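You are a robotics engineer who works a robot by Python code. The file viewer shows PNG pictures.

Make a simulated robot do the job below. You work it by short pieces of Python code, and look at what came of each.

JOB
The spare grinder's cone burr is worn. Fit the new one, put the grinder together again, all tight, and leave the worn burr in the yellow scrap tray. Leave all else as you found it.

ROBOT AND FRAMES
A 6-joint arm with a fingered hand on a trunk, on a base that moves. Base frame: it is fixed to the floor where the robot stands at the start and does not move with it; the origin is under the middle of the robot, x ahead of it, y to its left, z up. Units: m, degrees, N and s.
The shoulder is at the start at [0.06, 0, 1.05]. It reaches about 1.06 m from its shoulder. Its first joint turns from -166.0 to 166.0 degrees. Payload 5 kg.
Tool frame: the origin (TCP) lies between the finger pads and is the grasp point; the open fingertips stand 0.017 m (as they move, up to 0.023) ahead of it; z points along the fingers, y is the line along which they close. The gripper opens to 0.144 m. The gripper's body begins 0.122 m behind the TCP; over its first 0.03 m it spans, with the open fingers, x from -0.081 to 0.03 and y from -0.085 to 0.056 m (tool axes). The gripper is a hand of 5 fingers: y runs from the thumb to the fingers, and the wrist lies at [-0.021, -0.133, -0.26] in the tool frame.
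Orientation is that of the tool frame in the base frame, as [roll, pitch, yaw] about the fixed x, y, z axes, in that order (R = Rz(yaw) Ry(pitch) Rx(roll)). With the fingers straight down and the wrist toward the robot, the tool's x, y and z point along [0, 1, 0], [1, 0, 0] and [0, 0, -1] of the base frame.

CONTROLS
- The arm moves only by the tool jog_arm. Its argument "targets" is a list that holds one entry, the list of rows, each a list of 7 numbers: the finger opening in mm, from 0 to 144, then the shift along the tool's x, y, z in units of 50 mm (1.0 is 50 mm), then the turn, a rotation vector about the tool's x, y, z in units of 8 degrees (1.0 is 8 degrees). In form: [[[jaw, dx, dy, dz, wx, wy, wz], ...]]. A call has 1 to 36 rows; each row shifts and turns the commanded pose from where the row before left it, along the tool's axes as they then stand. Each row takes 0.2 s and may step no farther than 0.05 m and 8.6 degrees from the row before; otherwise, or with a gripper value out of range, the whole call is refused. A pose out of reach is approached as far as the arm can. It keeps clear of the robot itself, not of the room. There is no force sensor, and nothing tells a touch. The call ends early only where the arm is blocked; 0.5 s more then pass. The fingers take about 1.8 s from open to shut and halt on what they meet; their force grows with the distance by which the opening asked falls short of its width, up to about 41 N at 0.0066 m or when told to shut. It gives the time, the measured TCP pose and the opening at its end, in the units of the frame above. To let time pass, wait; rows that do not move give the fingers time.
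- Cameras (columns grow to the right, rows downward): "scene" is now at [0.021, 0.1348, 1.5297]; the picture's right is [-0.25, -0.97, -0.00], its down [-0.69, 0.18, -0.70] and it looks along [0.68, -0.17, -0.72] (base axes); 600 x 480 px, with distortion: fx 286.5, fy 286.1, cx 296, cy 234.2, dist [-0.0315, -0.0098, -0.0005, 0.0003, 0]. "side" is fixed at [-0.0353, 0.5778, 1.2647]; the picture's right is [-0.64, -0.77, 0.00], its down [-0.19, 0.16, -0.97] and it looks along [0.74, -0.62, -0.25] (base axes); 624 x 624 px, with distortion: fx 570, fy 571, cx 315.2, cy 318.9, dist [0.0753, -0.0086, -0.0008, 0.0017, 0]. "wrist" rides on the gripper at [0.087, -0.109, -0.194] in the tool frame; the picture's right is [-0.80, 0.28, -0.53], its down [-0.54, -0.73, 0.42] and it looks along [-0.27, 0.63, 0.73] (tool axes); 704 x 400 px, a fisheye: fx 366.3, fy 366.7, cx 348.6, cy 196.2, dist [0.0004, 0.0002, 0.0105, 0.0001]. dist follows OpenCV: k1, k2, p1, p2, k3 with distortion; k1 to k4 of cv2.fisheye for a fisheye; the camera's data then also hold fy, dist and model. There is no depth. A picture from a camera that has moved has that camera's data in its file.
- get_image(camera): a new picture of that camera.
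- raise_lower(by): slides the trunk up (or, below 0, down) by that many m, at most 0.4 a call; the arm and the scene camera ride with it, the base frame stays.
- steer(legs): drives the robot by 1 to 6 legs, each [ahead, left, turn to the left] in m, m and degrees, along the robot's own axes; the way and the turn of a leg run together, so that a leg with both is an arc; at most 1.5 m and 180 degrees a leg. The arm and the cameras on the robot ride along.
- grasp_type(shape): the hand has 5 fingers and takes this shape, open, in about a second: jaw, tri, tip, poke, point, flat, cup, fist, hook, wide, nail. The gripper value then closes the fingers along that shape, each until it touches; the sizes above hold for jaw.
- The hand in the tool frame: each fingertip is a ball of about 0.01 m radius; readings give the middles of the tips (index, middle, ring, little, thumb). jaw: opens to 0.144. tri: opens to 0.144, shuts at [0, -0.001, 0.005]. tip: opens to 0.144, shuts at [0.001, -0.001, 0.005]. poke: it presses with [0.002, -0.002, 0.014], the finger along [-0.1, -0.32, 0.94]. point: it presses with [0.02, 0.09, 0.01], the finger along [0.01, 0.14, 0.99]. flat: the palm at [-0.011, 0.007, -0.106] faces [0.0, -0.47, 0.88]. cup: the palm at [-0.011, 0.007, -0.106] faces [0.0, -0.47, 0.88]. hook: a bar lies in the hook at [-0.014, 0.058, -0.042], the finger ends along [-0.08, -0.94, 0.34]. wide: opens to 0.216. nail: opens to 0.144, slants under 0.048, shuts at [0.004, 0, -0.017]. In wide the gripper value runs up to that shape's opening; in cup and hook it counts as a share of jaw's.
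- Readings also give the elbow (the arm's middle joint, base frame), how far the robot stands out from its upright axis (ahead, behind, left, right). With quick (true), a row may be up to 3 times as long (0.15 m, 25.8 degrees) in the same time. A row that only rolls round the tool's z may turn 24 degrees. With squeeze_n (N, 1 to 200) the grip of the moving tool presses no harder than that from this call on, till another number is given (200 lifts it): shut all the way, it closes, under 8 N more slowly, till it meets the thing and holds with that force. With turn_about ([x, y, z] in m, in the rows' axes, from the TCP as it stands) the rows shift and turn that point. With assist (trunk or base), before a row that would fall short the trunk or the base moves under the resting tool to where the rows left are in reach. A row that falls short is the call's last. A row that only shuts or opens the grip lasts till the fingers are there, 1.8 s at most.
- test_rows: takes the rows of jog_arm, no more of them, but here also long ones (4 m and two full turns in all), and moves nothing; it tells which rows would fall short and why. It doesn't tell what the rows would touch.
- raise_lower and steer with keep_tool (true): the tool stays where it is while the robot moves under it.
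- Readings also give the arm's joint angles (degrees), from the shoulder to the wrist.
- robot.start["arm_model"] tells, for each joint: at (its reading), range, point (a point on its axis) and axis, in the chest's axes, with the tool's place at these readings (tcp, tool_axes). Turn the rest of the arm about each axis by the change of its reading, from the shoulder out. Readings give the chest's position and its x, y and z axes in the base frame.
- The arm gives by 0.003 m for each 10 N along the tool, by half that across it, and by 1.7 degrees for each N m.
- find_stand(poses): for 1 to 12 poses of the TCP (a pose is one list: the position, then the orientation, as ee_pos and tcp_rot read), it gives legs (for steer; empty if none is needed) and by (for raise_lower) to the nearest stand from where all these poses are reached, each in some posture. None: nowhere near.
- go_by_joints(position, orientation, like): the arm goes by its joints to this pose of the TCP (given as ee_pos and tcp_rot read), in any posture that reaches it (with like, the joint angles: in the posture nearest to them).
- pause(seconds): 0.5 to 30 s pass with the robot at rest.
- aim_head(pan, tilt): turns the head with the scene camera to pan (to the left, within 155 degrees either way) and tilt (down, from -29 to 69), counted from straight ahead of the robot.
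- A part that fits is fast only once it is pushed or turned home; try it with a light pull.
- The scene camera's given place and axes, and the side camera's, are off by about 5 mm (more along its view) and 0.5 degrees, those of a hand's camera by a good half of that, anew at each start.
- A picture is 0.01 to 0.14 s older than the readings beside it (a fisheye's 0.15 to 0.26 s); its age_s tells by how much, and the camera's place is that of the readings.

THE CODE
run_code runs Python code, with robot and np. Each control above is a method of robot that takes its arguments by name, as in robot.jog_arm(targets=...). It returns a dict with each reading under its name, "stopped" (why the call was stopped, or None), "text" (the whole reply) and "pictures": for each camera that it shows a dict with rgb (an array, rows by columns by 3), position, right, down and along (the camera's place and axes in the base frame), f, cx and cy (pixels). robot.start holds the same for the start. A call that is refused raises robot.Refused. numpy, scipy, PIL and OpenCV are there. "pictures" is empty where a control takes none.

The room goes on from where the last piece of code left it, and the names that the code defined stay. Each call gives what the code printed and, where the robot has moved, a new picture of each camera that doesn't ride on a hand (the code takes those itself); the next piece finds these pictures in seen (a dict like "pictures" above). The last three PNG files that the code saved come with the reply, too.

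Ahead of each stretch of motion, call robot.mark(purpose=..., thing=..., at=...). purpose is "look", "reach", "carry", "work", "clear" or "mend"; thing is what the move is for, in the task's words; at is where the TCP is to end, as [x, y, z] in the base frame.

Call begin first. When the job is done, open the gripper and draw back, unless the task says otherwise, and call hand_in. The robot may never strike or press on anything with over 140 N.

Request:
begin()

```text
The code runs in /workdir/runs/start0.
time_s: 0.0
ee_pos: [0.414, -0.3023, 1.1307]
tcp_rot: [-180.0, -0.1, 90.1]
grip_width: 0.1436
shape: jaw
fingertips: [[0.0088, 0.0816, 0.0049], [-0.0164, 0.0815, 0.0063], [-0.0383, 0.0835, 0.0002], [-0.0609, 0.0801, -0.0266], [0.0008, -0.0832, 0.0029]]
joint angles: [55.6, -9.6, 0.0, 107.0, 12.5, 75.3, -86.8]
elbow: [0.0491, 0.0172, 1.4004]
trunk travel left (down, up): [-0.459, 0.131]
robot x, y, heading: [-0.0016, 0.0006, -0.2]
stands out: [0.523, 0.319, 0.319, 0.391]
chest position: [0.0003, -0.0002, 1.0496]
chest axes: [[1.0, 0.0, -0.0002], [0.0, 1.0, 0.0003], [0.0002, -0.0003, 1.0]]
head pan, tilt: [-14.4, 45.6]
at 0 s; pictures: scene, side
```

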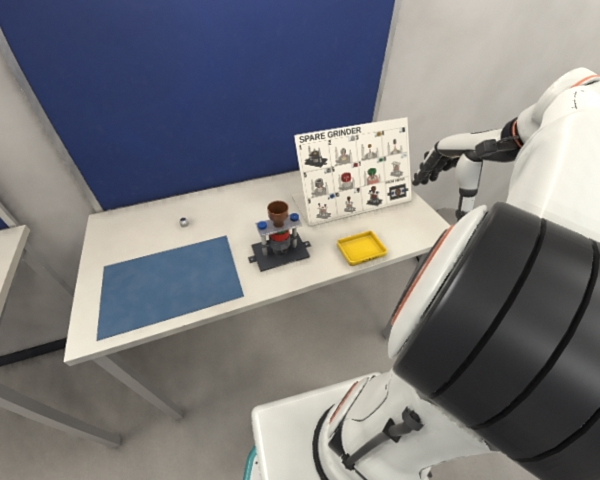

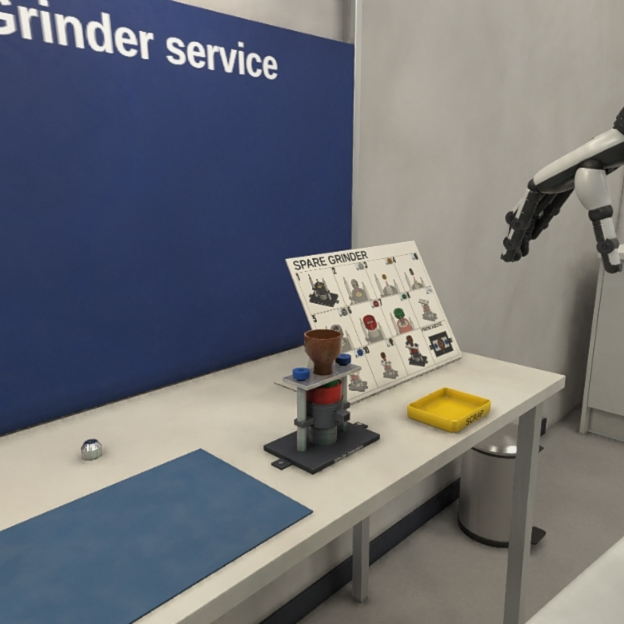

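```python
from PIL import Image
import cv2, json
print(robot.start.keys())
print(robot.start['arm_model'])
print(robot.start['text'] if 'text' in robot.start else '')
P={}
for c in ['scene','side','wrist']:
    r=robot.get_image(camera=c)
    P[c]=r['pictures'][c]
    print(c,{k:v for k,v in P[c].items() if k!='rgb'})
def crop(p,x0,y0,x1,y1,s,name):
    im=Image.fromarray(p['rgb'][y0:y1,x0:x1]).resize(((x1-x0)*s,(y1-y0)*s),Image.BICUBIC)
    im.save(name)
crop(P['side'],250,230,480,490,5,'a.png')
crop(P['scene'],230,110,430,290,6,'b.png')
Image.fromarray(P['wrist']['rgb']).save('c.png')
```

```text
dict_keys(['stopped', 'text', 'time_s', 'ee_pos', 'tcp_rot', 'grip_width', 'shape', 'fingertips', 'joint angles', 'elbow', 'trunk travel left (down, up)', 'robot x, y, heading', 'stands out', 'chest position', 'chest axes', 'head pan, tilt', 'pictures', 'arm_model'])
{'at': [55.62, -9.56, 0.0, 106.97, 12.46, 75.34, -86.81], 'range': [[-164.0, 164.0], [-84.0, 118.0], [0.0, 0.0], [2.0, 147.0], [-164.0, 164.0], [-164.0, 164.0], [-172.0, 172.0]], 'point': [[0.0598, 0.0002, -0.1714], [0.0598, 0.0003, 0.0003], [0.0498, 0.0149, 0.1049], [0.0483, 0.017, 0.3556], [0.1247, -0.0946, 0.3775], [0.2809, -0.3229, 0.3417], [0.323, -0.3229, 0.2858]], 'axis': [[0.0002, -0.0003, -1.0], [0.8253, 0.5647, 0.0], [0.0, 0.0, 0.0], [0.8253, 0.5647, 0.0], [0.56, -0.8184, -0.1285], [0.9915, 0.0483, 0.121], [0.602, -0.0003, -0.7985]], 'slides': [False, False, False, False, False, False, False], 'tcp': [0.4143, -0.3017, 0.0815], 'tool_axes': [[0.0, 1.0, -0.0004], [1.0, 0.0, 0.0002], [0.0002, -0.0004, -1.0]]}
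time_s: 0.0
ee_pos: [0.414, -0.3023, 1.1307]
tcp_rot: [-180.0, -0.1, 90.1]
grip_width: 0.1436
shape: jaw
fingertips: [[0.0088, 0.0816, 0.0049], [-0.0164, 0.0815, 0.0063], [-0.0383, 0.0835, 0.0002], [-0.0609, 0.0801, -0.0266], [0.0008, -0.0832, 0.0029]]
joint angles: [55.6, -9.6, 0.0, 107.0, 12.5, 75.3, -86.8]
elbow: [0.0491, 0.0172, 1.4004]
trunk travel left (down, up): [-0.459, 0.131]
robot x, y, heading: [-0.0016, 0.0006, -0.2]
stands out: [0.523, 0.319, 0.319, 0.391]
chest position: [0.0003, -0.0002, 1.0496]
chest axes: [[1.0, 0.0, -0.0002], [0.0, 1.0, 0.0003], [0.0002, -0.0003, 1.0]]
head pan, tilt: [-14.4, 45.6]
scene {'position': array([0.021 , 0.1348, 1.5297]), 'right': array([-2.481e-01, -9.687e-01, -2.000e-04]), 'down': array([-0.6927,  0.1776, -0.699 ]), 'along': array([ 0.6771, -0.1733, -0.7151]), 'f': 286.5, 'cx': 296.0, 'cy': 234.2, 'fy': 286.1, 'dist': array([-0.0315, -0.0098, -0.0005,  0.0003,  0.    ]), 'model': 'radial', 'age_s': 0.051}
side {'position': array([-0.0353,  0.5778,  1.2647]), 'right': array([-0.6431, -0.7658,  0.    ]), 'down': array([-0.1924,  0.1616, -0.9679]), 'along': array([ 0.7412, -0.6225, -0.2512]), 'f': 570.0, 'cx': 315.2, 'cy': 318.9, 'fy': 571.0, 'dist': array([ 0.0753, -0.0086, -0.0008,  0.0017,  0.    ]), 'model': 'radial', 'age_s': 0.082}
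wrist {'position': array([ 0.3061, -0.2162,  1.3238]), 'right': array([ 0.2852, -0.7957,  0.5344]), 'down': array([-0.7258, -0.5434, -0.4217]), 'along': array([ 0.626 , -0.2676, -0.7325]), 'f': 366.3, 'cx': 348.6, 'cy': 196.2, 'fy': 366.7, 'dist': array([0.0004, 0.0002, 0.0105, 0.0001]), 'model': 'fisheye', 'age_s': 0.184}
at 0 s; pictures: a.png, b.png, c.png
```

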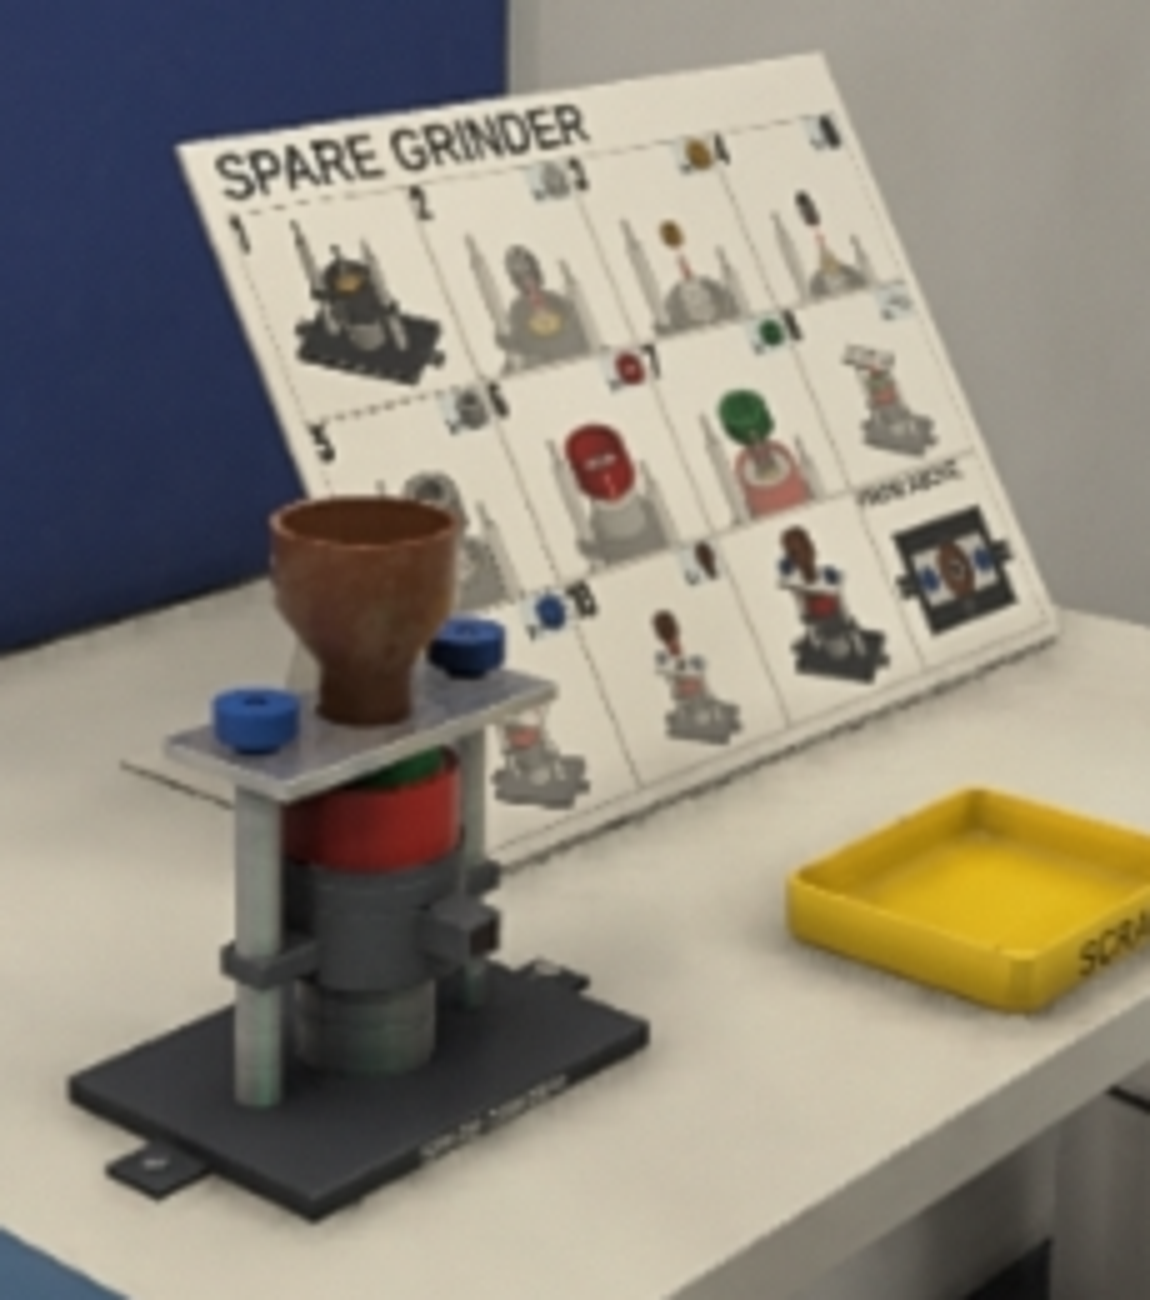

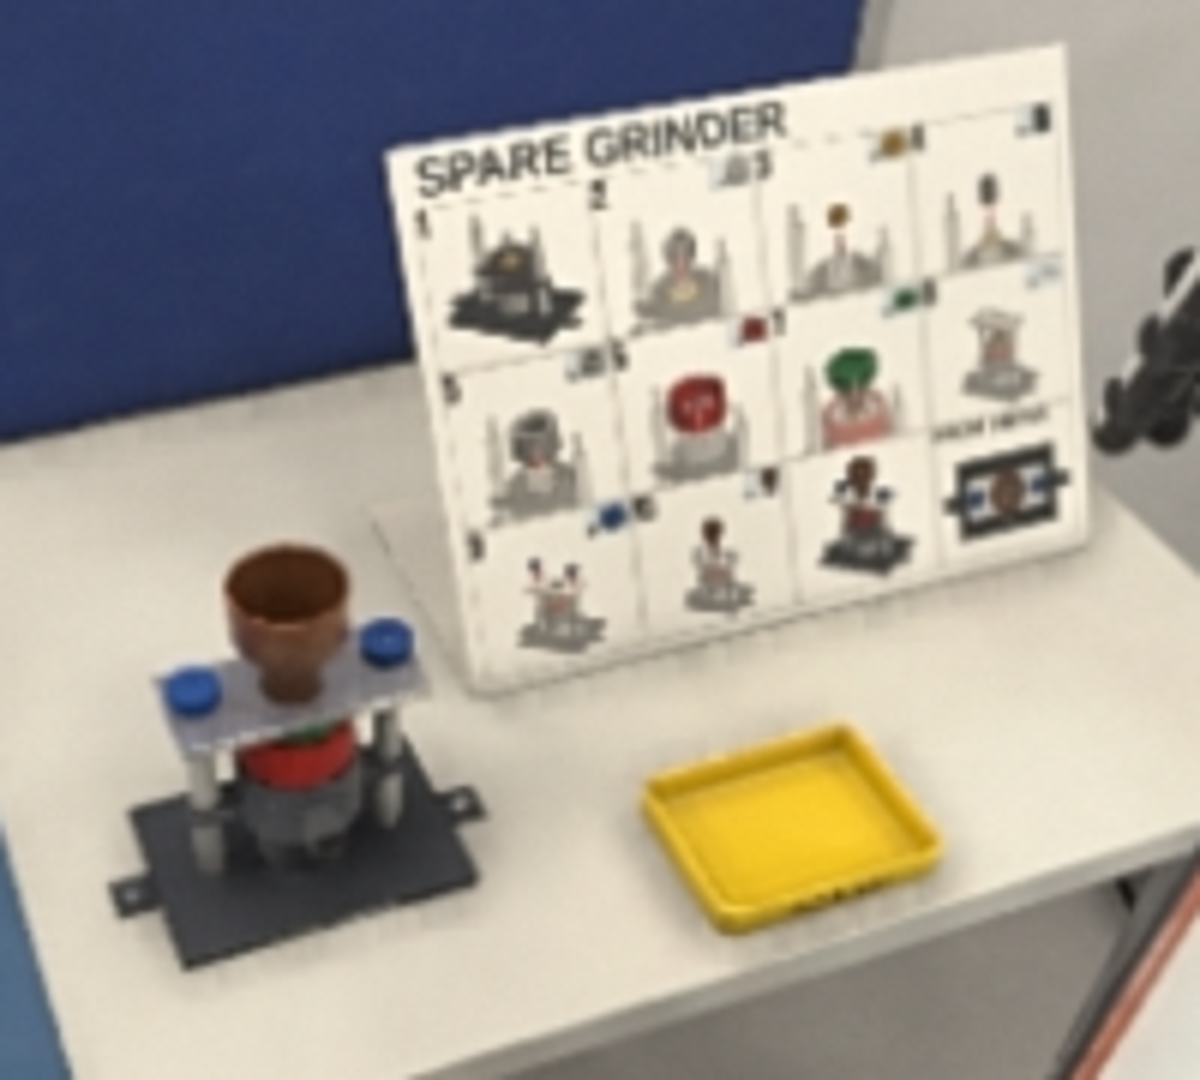

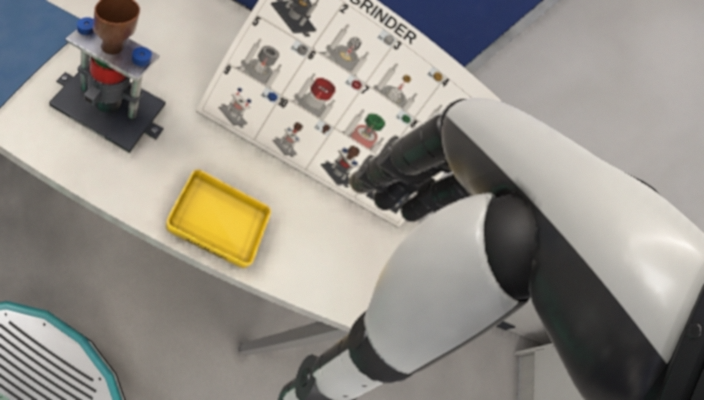

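```python
def shot(c,n=1):
    ps=[robot.get_image(camera=c)['pictures'][c] for i in range(n)]
    p=dict(ps[-1]); p['rgb']=np.mean([q['rgb'].astype(float) for q in ps],0).round().astype(np.uint8)
    return p
def crop(p,x0,y0,x1,y1,s,name=None,sharp=0):
    im=cv2.resize(p['rgb'][y0:y1,x0:x1],None,fx=s,fy=s,interpolation=cv2.INTER_LANCZOS4)
    if sharp:
        b=cv2.GaussianBlur(im,(0,0),s*0.9); im=cv2.addWeighted(im,1+sharp,b,-sharp,0)
    if name: Image.fromarray(im).save(name)
    return im
S0=shot('side',6); C0=shot('scene',6); W0=shot('wrist',6)
crop(W0,190,0,480,230,5,'a.png',0.8)
crop(S0,280,235,470,405,7,'b.png',0.8)
crop(W0,40,0,180,160,7,'c.png',0.8)
```

```text
at 0 s; pictures: a.png, b.png, c.png
```

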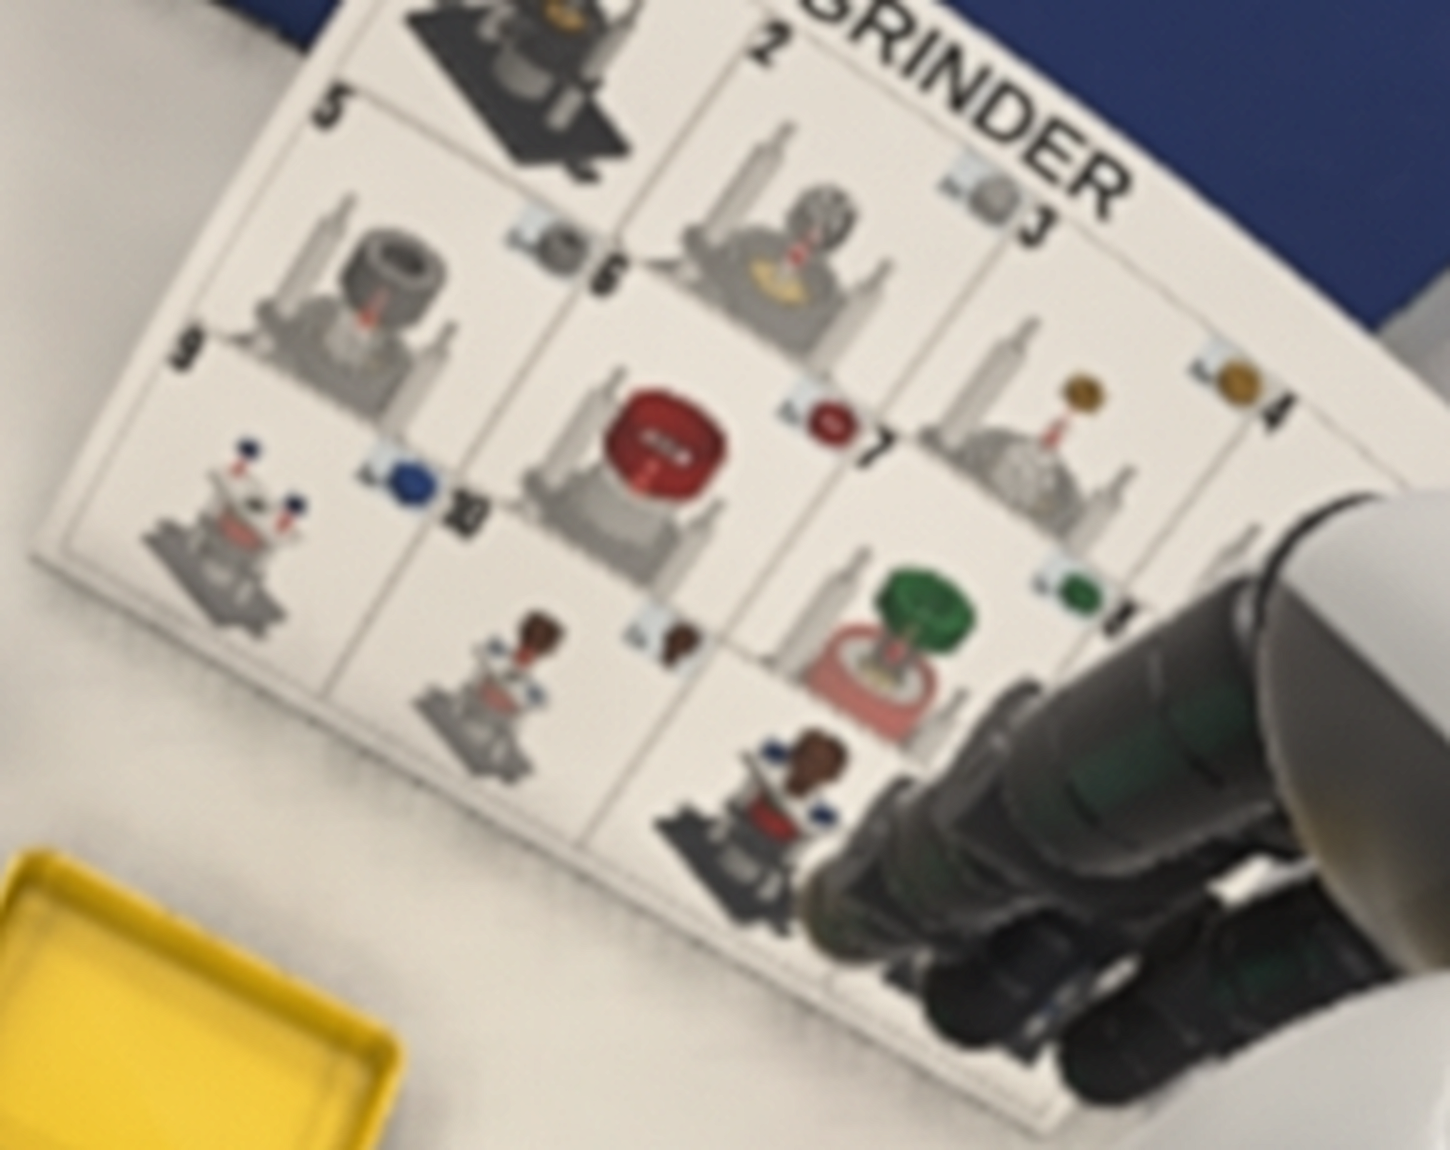

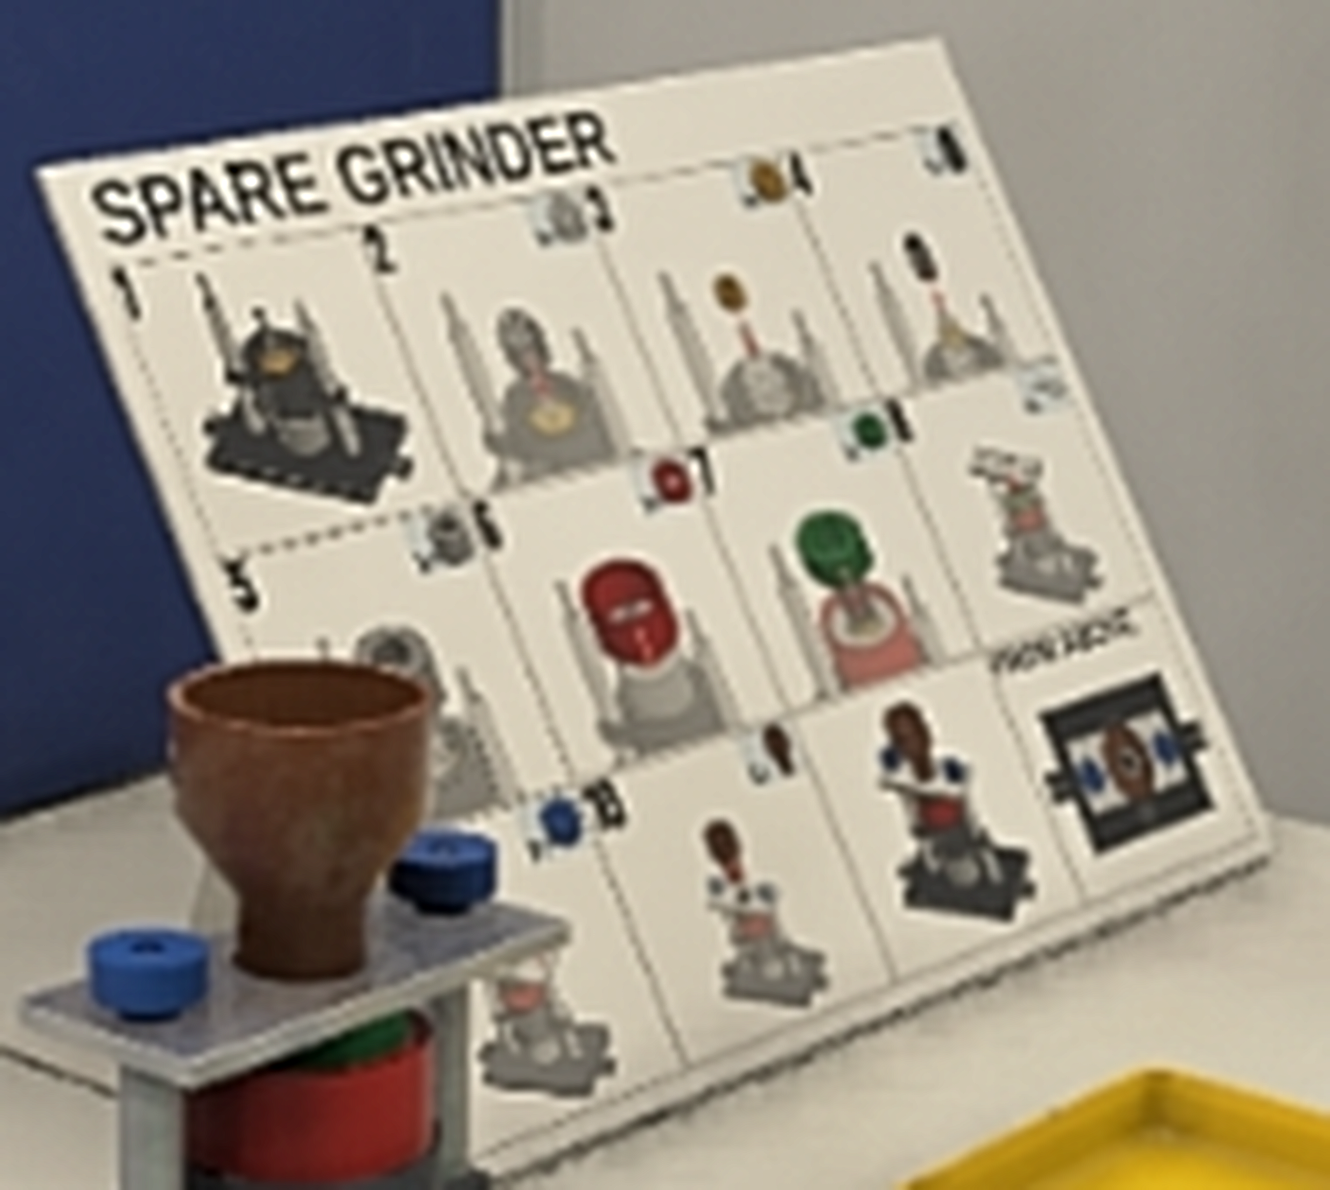

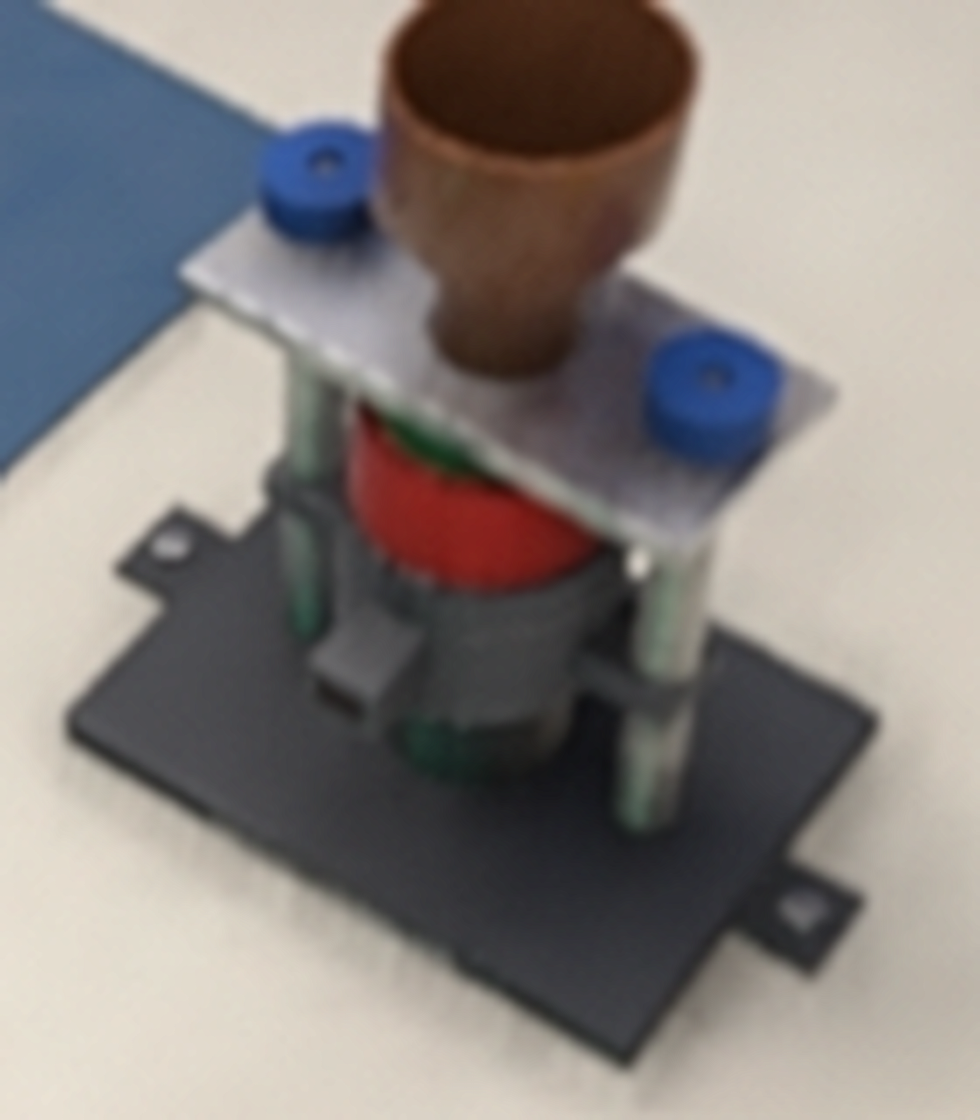

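```python
from scipy.spatial.transform import Rotation as Rot
from scipy.optimize import least_squares
def K(p): return np.array([[p['f'],0,p['cx']],[0,p.get('fy',p['f']),p['cy']],[0,0,1.]])
def Rc(p):
    R=np.array([p['right'],p['down'],p['along']],float); U,_,V=np.linalg.svd(R); return U@V
def ray(p,u,v):
    pt=np.array([[[u,v]]],float)
    if p['model']=='fisheye': n=cv2.fisheye.undistortPoints(pt,K(p),np.array(p['dist'],float))[0,0]
    else: n=cv2.undistortPointsIter(pt,K(p),np.array(p['dist'],float),None,None,(3,100,1e-9))[0,0]
    d=Rc(p).T@np.array([n[0],n[1],1]); return np.array(p['position'],float),d/np.linalg.norm(d)
def proj(p,X):
    X=np.atleast_2d(np.array(X,float)); Xc=(X-np.array(p['position']))@Rc(p).T
    if p['model']=='fisheye':
        r=np.hypot(Xc[:,0],Xc[:,1])+1e-12; th=np.arctan2(r,Xc[:,2]); k=p['dist']
        td=th*(1+k[0]*th**2+k[1]*th**4+k[2]*th**6+k[3]*th**8)
        return np.c_[p['f']*td*Xc[:,0]/r+p['cx'],p['fy']*td*Xc[:,1]/r+p['cy']]
    return cv2.projectPoints(Xc.reshape(-1,1,3),np.zeros(3),np.zeros(3),K(p),np.array(p['dist'],float))[0].reshape(-1,2)
def onz(p,u,v,z):
    o,d=ray(p,u,v); return o+d*(z-o[2])/d[2]
def tri(*obs):
    A=np.zeros((3,3));b=np.zeros(3)
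    for p,u,v in obs:
        o,d=ray(p,u,v);M=np.eye(3)-np.outer(d,d);A+=M;b+=M@o
    X=np.linalg.solve(A,b)
    return X,[np.round(proj(p,X)[0]-[u,v],1) for p,u,v in obs]
def uc(x0,y0,s): return lambda X,Y:(x0+(X+.5)/s-.5,y0+(Y+.5)/s-.5)
sa=uc(250,230,5); sb=uc(230,110,6); wc=uc(40,0,7); s7=uc(280,235,7)
np.set_printoptions(precision=4,suppress=True,linewidth=150)
pts={'nutL':[(S0,*s7(148,945)),(C0,*sb(193,685)),(W0,*wc(325,162))],
'nutR':[(S0,*s7(445,843)),(C0,*sb(386,635)),(W0,*wc(714,375))],
'hop':[(S0,*s7(298,697)),(C0,*sb(286,585)),(W0,*wc(541,65))],
'baseFL':[(S0,*sa(314,1200)),(C0,*sb(186,958)),(W0,*wc(68,715))],
'baseFR':[(S0,*sa(648,1022)),(C0,*sb(477,872)),(W0,*wc(628,1045))],
'boltL':[(S0,*sa(153,1163)),(C0,*sb(130,895)),(W0,*wc(170,543))],
'boltR':[(S0,*sa(545,970)),(C0,*sb(460,803)),(W0,*wc(803,908))],
'plFL':[(S0,*sa(283,783)),(C0,*sb(183,750)),(W0,*wc(182,268))],
'plFR':[(S0,*sa(555,683)),(C0,*sb(430,686)),(W0,*wc(690,530))],
'burr':[(S0,91,445),(C0,183.5,220.5)],
}
for k,o in pts.items(): print(k,*tri(*o))
crop(S0,60,420,125,475,14,'a.png',0.5)
crop(S0,255,320,390,480,8,'b.png',0.5)
crop(C0,50,190,330,370,4,'c.png',0.5)
```

```text
nutL [0.5944 0.0813 0.9811] [array([-2.2, -1.4]), array([1.5, 2. ]), array([ 0.6, -2.4])]
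nutR [ 0.6054 -0.0139  0.9809] [array([-2.4, -1.2]), array([1.8, 2.1]), array([ 0.4, -2.8])]
hop [0.6009 0.0343 1.0261] [array([-2.3, -1.6]), array([1.5, 2. ]), array([ 0.6, -2.1])]
baseFL [0.5387 0.1053 0.851 ] [array([-2.2, -1.9]), array([1.5, 2.5]), array([ 0.8, -2.9])]
baseFR [ 0.5558 -0.0496  0.8514] [array([-2.4, -1.5]), array([1.9, 2.3]), array([ 0.3, -3.4])]
boltL [0.5889 0.1256 0.8482] [array([-2.1, -1.4]), array([1.5, 2.1]), array([ 0.5, -2.6])]
boltR [ 0.6099 -0.0563  0.847 ] [array([-2.1, -0.7]), array([1.9, 1.7]), array([-0. , -3.1])]
plFL [0.5678 0.0921 0.966 ] [array([-2. , -1.7]), array([1.4, 2.4]), array([ 1.1, -2.8])]
plFR [ 0.5828 -0.0295  0.9656] [array([-3.1, -1.9]), array([1.8, 1.8]), array([-0.2, -1.2])]
burr [0.8024 0.3264 0.8632] [array([-3.3, -3.1]), array([1.3, 1.6])]
at 0 s; pictures: a.png, b.png, c.png
```

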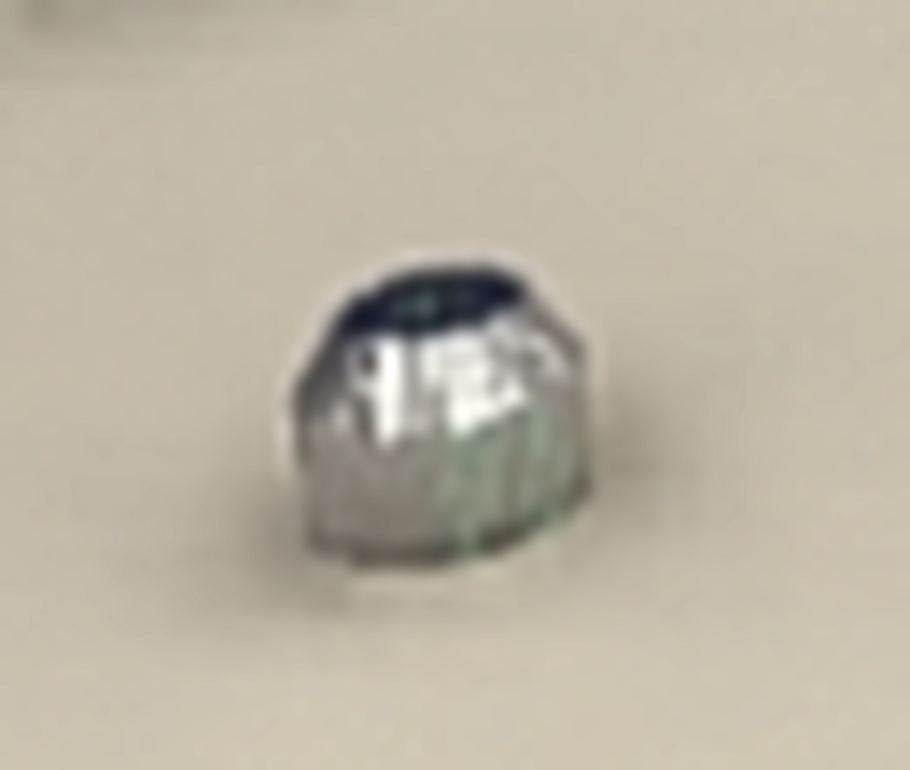

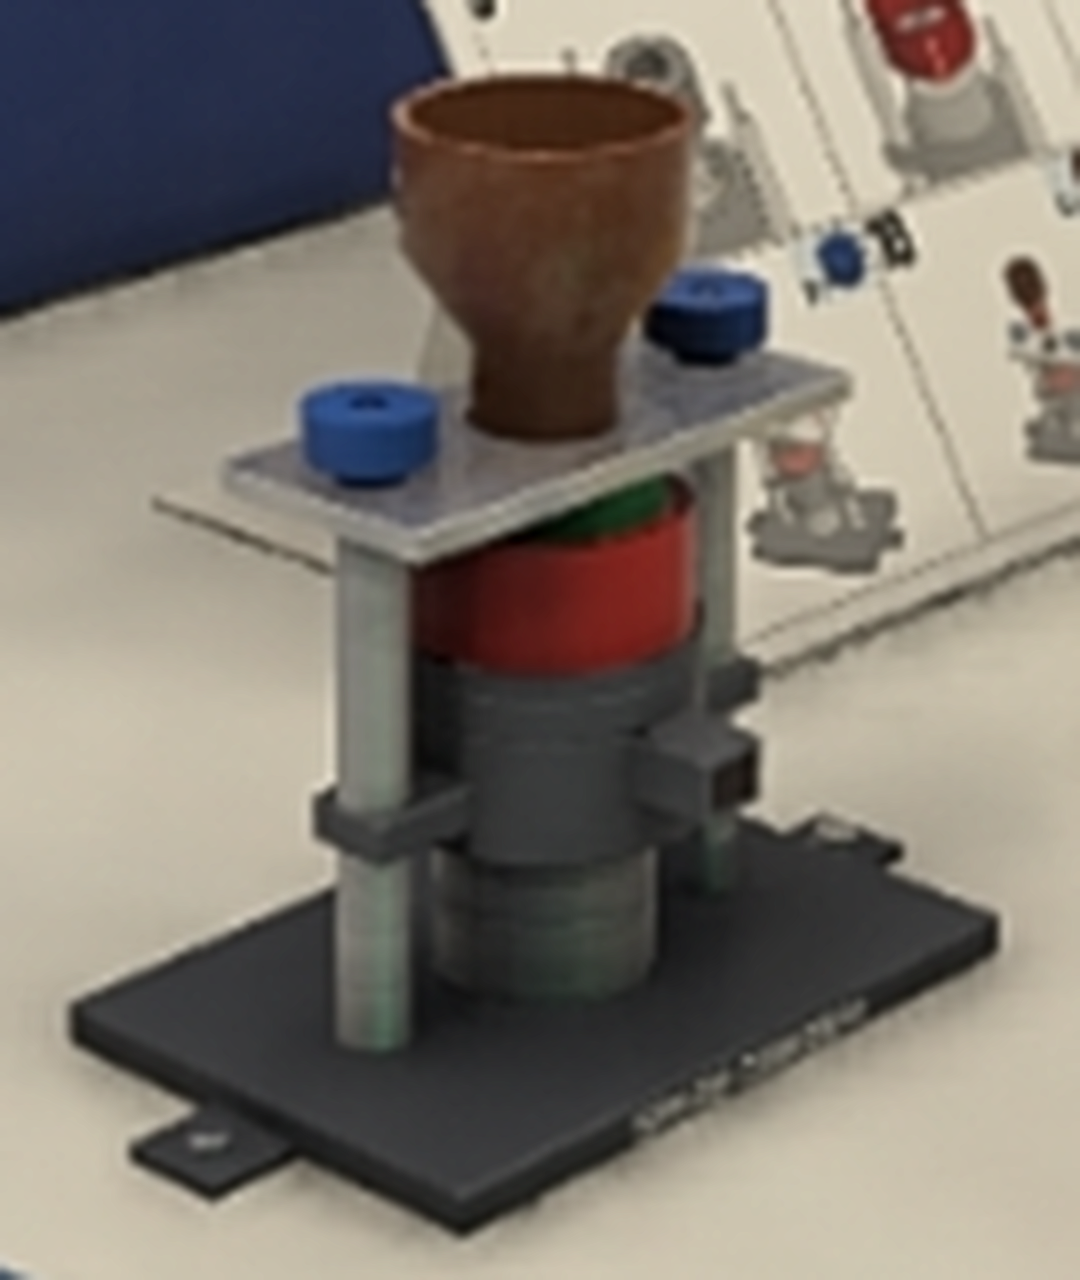

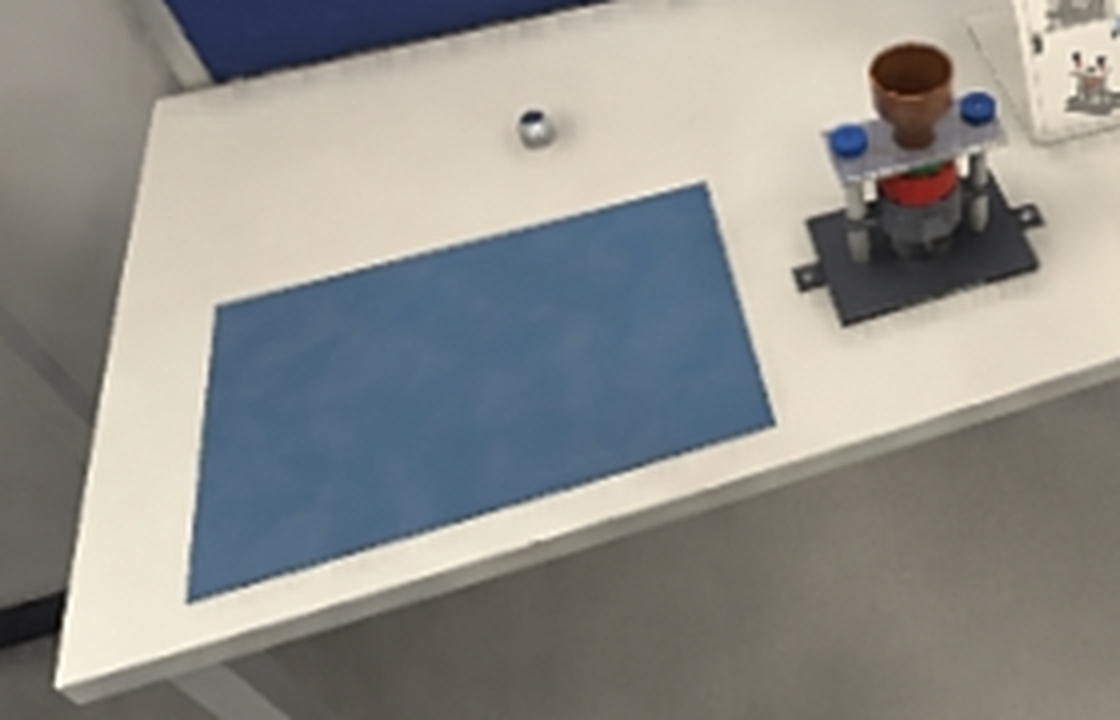

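```python
AM=robot.start['arm_model']
q0=np.array(AM['at']); PT=np.array(AM['point']); AX=np.array(AM['axis']); RG=np.array(AM['range'])
T0p=np.array(AM['tcp']); T0R=np.array(AM['tool_axes']).T
act=[0,1,3,4,5,6]
def fk(q,allp=False):
    R=np.eye(3);t=np.zeros(3);ps=[]
    for i in range(7):
        ps.append(R@PT[i]+t)
        if i==2: continue
        Ri=Rot.from_rotvec(AX[i]/np.linalg.norm(AX[i])*np.radians(q[i]-q0[i])).as_matrix()
        t=t+R@(PT[i]-Ri@PT[i]);R=R@Ri
    if allp: return R@T0p+t,R@T0R,np.array(ps)
    return R@T0p+t,R@T0R
def Rdown(yaw): # yaw=0: wrist toward the robot
    return Rot.from_euler('xyz',[180,0,90+yaw],degrees=True).as_matrix()
def ik(p,R,qi,chest=np.array([0,0,1.0496])):
    def f(x):
        q=np.zeros(7);q[act]=x;pp,RR=fk(q)
        return np.r_[(pp+chest-p),0.3*Rot.from_matrix(RR@R.T).as_rotvec()]
    s=least_squares(f,np.clip(np.array(qi)[act],RG[act,0]+1e-3,RG[act,1]-1e-3),bounds=(RG[act,0],RG[act,1]),xtol=1e-7,ftol=1e-9)
    q=np.zeros(7);q[act]=s.x
    return q,np.linalg.norm(s.fun)
def path_ik(p1,y1,p2,y2,q,n=8,**k):
    for s in np.linspace(0,1,n+1)[1:]:
        q,e=ik(np.array(p1)*(1-s)+np.array(p2)*s,Rdown(y1*(1-s)+y2*s),q,**k)
    return q,e
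G=np.array([0.6,0.034,0.98])
for ch in [1.05,1.17,0.9]:
  chest=np.array([0,0,ch]);print('chest',ch)
  q,e=path_ik([0.414,-0.302,ch+0.08],0,G,0,q0,chest=chest)
  for sg in [1,-1]:
    qq=q.copy()
    for y in range(0,200,10):
        qq,e=ik(G,Rdown(sg*y),qq,chest=chest)
        if y%30==0 or e>1e-3: print(sg*y,qq.round(0),round(e,4))
        if e>1e-3: break
z=0.842
for n,uv in dict(matFR=(243.5,296),matBR=(226.5,235.5),matBL=(104,266.5),matFL=(97,340.5),tblFL=(64,361.5),tblBL=(89,215),tblF=(330,281),trayc=(362,249),boardL=(309,225),boardR=(411,200)).items(): print(n,onz(C0,*uv,z))
```

```text
chest 1.05
0 [ -2.  -2.   0. 121. -10.  28.  -3.] 0.0
30 [  7.   3.   0. 115.  26.  42. -73.] 0.0
60 [  11.   13.    0.  104.   24.   68. -111.] 0.0
90 [  10.   23.    0.   89.    9.   93. -139.] 0.0
120 [   6.   33.    0.   74.  -11.  118. -169.] 0.0
130 [   3.   33.    0.   74.  -15.  118. -172.] 0.0277
0 [ -2.  -2.   0. 121. -10.  28.  -3.] 0.0
-30 [-11.   1.   0. 118. -51.  45.  56.] 0.0
-60 [-17.   9.   0. 108. -62.  72.  78.] 0.0
-90 [-18.  19.   0.  95. -65.  97.  89.] 0.0
-120 [-15.  30.   0.  79. -67. 121.  96.] 0.0
-150 [-10.  38.   0.  66. -69. 143. 103.] 0.0
-180 [ -5.  42.   0.  60. -62. 154. 120.] 0.0
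chest 1.17
0 [ -2.  10.   0. 127. -11.   7.   9.] 0.0
30 [  7.  14.   0. 122.  51.  29. -94.] 0.0
60 [  11.   22.    0.  110.   36.   55. -121.] 0.0
90 [  10.   31.    0.   95.   18.   79. -143.] 0.0
120 [   6.   40.    0.   81.   -2.  101. -168.] 0.0
130 [   4.   41.    0.   78.   -8.  105. -172.] 0.0158
0 [ -2.  10.   0. 127. -11.   7.   9.] 0.0
-30 [-11.  12.   0. 125. -68.  31.  84.] 0.0
-60 [-17.  19.   0. 115. -66.  58.  96.] 0.0
-90 [-18.  28.   0. 101. -61.  82. 104.] 0.0
-120 [-15.  37.   0.  86. -58. 104. 111.] 0.0
-150 [-10.  44.   0.  74. -53. 120. 121.] 0.0
-180 [ -5.  48.   0.  67. -42. 127. 139.] 0.0
chest 0.9
0 [ -2.  -7.   0. 105. -15.  53. -12.] 0.0
30 [  7.  -2.   0. 100.   9.  64. -64.] 0.0
60 [  11.    8.    0.   88.   11.   87. -104.] 0.0
90 [  10.   20.    0.   72.   -2.  115. -138.] 0.0
120 [   6.   29.    0.   60.  -23.  140. -172.] 0.0188
0 [ -2.  -7.   0. 105. -15.  53. -12.] 0.0
-30 [-11.  -5.   0. 102. -46.  66.  34.] 0.0
-60 [-17.   4.   0.  93. -64.  91.  56.] 0.0
-90 [-18.  16.   0.  78. -76. 120.  66.] 0.0
-120 [-15.  28.   0.  61. -96. 157.  60.] 0.0
-130 [-14.  29.   0.  60. -99. 164.  63.] 0.0121
matFR [0.4755 0.1691 0.842 ]
matBR [0.724  0.1951 0.842 ]
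matBL [0.6838 0.5742 0.842 ]
matFL [0.4341 0.5447 0.842 ]
tblFL [0.3953 0.6148 0.842 ]
tblBL [0.9563 0.6804 0.842 ]
tblF [ 0.4638 -0.0801  0.842 ]
trayc [ 0.5555 -0.22    0.842 ]
boardL [ 0.7043 -0.0866  0.842 ]
boardR [ 0.7403 -0.5031  0.842 ]
at 0 s; pictures: none, as the robot has not moved
```

```python
robot.mark(purpose='reach',thing='hopper',at=[0.601,0.034,1.012])
r=robot.grasp_type(shape='tri'); print(r['text'])
W1=shot('wrist',3); S1=shot('side',3)
def tips(r):
    R=Rot.from_euler('xyz',r['tcp_rot'],degrees=True).as_matrix()
    return np.array(r['ee_pos'])+np.array(r['fingertips'])@R.T
def draw(p,X,x0,y0,x1,y1,s,name=None,sharp=0.5,rad=None,polys=[]):
    im=crop(p,x0,y0,x1,y1,s,None,sharp).copy()
    f=lambda uv:((uv+.5-[x0,y0])*s-.5)
    if X is not None and len(X):
      for x,uv in zip(np.atleast_2d(X),f(proj(p,X))):
        c=tuple(np.round(uv).astype(int))
        cv2.drawMarker(im,c,(255,0,255),cv2.MARKER_CROSS,10,1)
        if rad:
            d=np.array(x)-p['position'];n=np.cross(d,[0.1,0.2,1]);n/=np.linalg.norm(n);m=np.cross(d,n);m/=np.linalg.norm(m)
            a=np.linspace(0,2*np.pi,40)[:,None]
            cv2.polylines(im,[f(proj(p,x+rad*(np.cos(a)*n+np.sin(a)*m))).round().astype(np.int32)],True,(0,255,255),1)
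    for pl in polys:
        cv2.polylines(im,[f(proj(p,pl)).round().astype(np.int32)],False,(0,255,0),1)
    if name: Image.fromarray(im).save(name)
    return im
draw(W1,tips(r),0,0,704,400,2,'a.png',rad=0.01)
draw(S1,tips(r),480,120,624,300,7,'b.png',rad=0.01)
```

```text
time_s: 0.9
ee_pos: [0.4138, -0.3024, 1.1309]
tcp_rot: [-180.0, -0.1, 90.0]
grip_width: 0.1422
shape: tri
fingertips: [[0.0114, 0.081, 0.0059], [-0.0128, 0.0827, 0.0058], [-0.0364, -0.0096, -0.0762], [-0.0518, -0.0134, -0.0796], [0.0008, -0.0832, 0.0029]]
joint angles: [55.6, -9.6, 0.0, 107.0, 12.5, 75.3, -86.7]
elbow: [0.0503, 0.018, 1.4038]
trunk travel left (down, up): [-0.459, 0.131]
robot x, y, heading: [-0.0016, 0.0006, -0.2]
stands out: [0.522, 0.319, 0.319, 0.391]
chest position: [0.0003, -0.0002, 1.0496]
chest axes: [[1.0, 0.0, -0.0002], [0.0, 1.0, 0.0003], [0.0002, -0.0003, 1.0]]
head pan, tilt: [-14.4, 45.6]
at 1 s; pictures: scene, side, a.png, b.png
```

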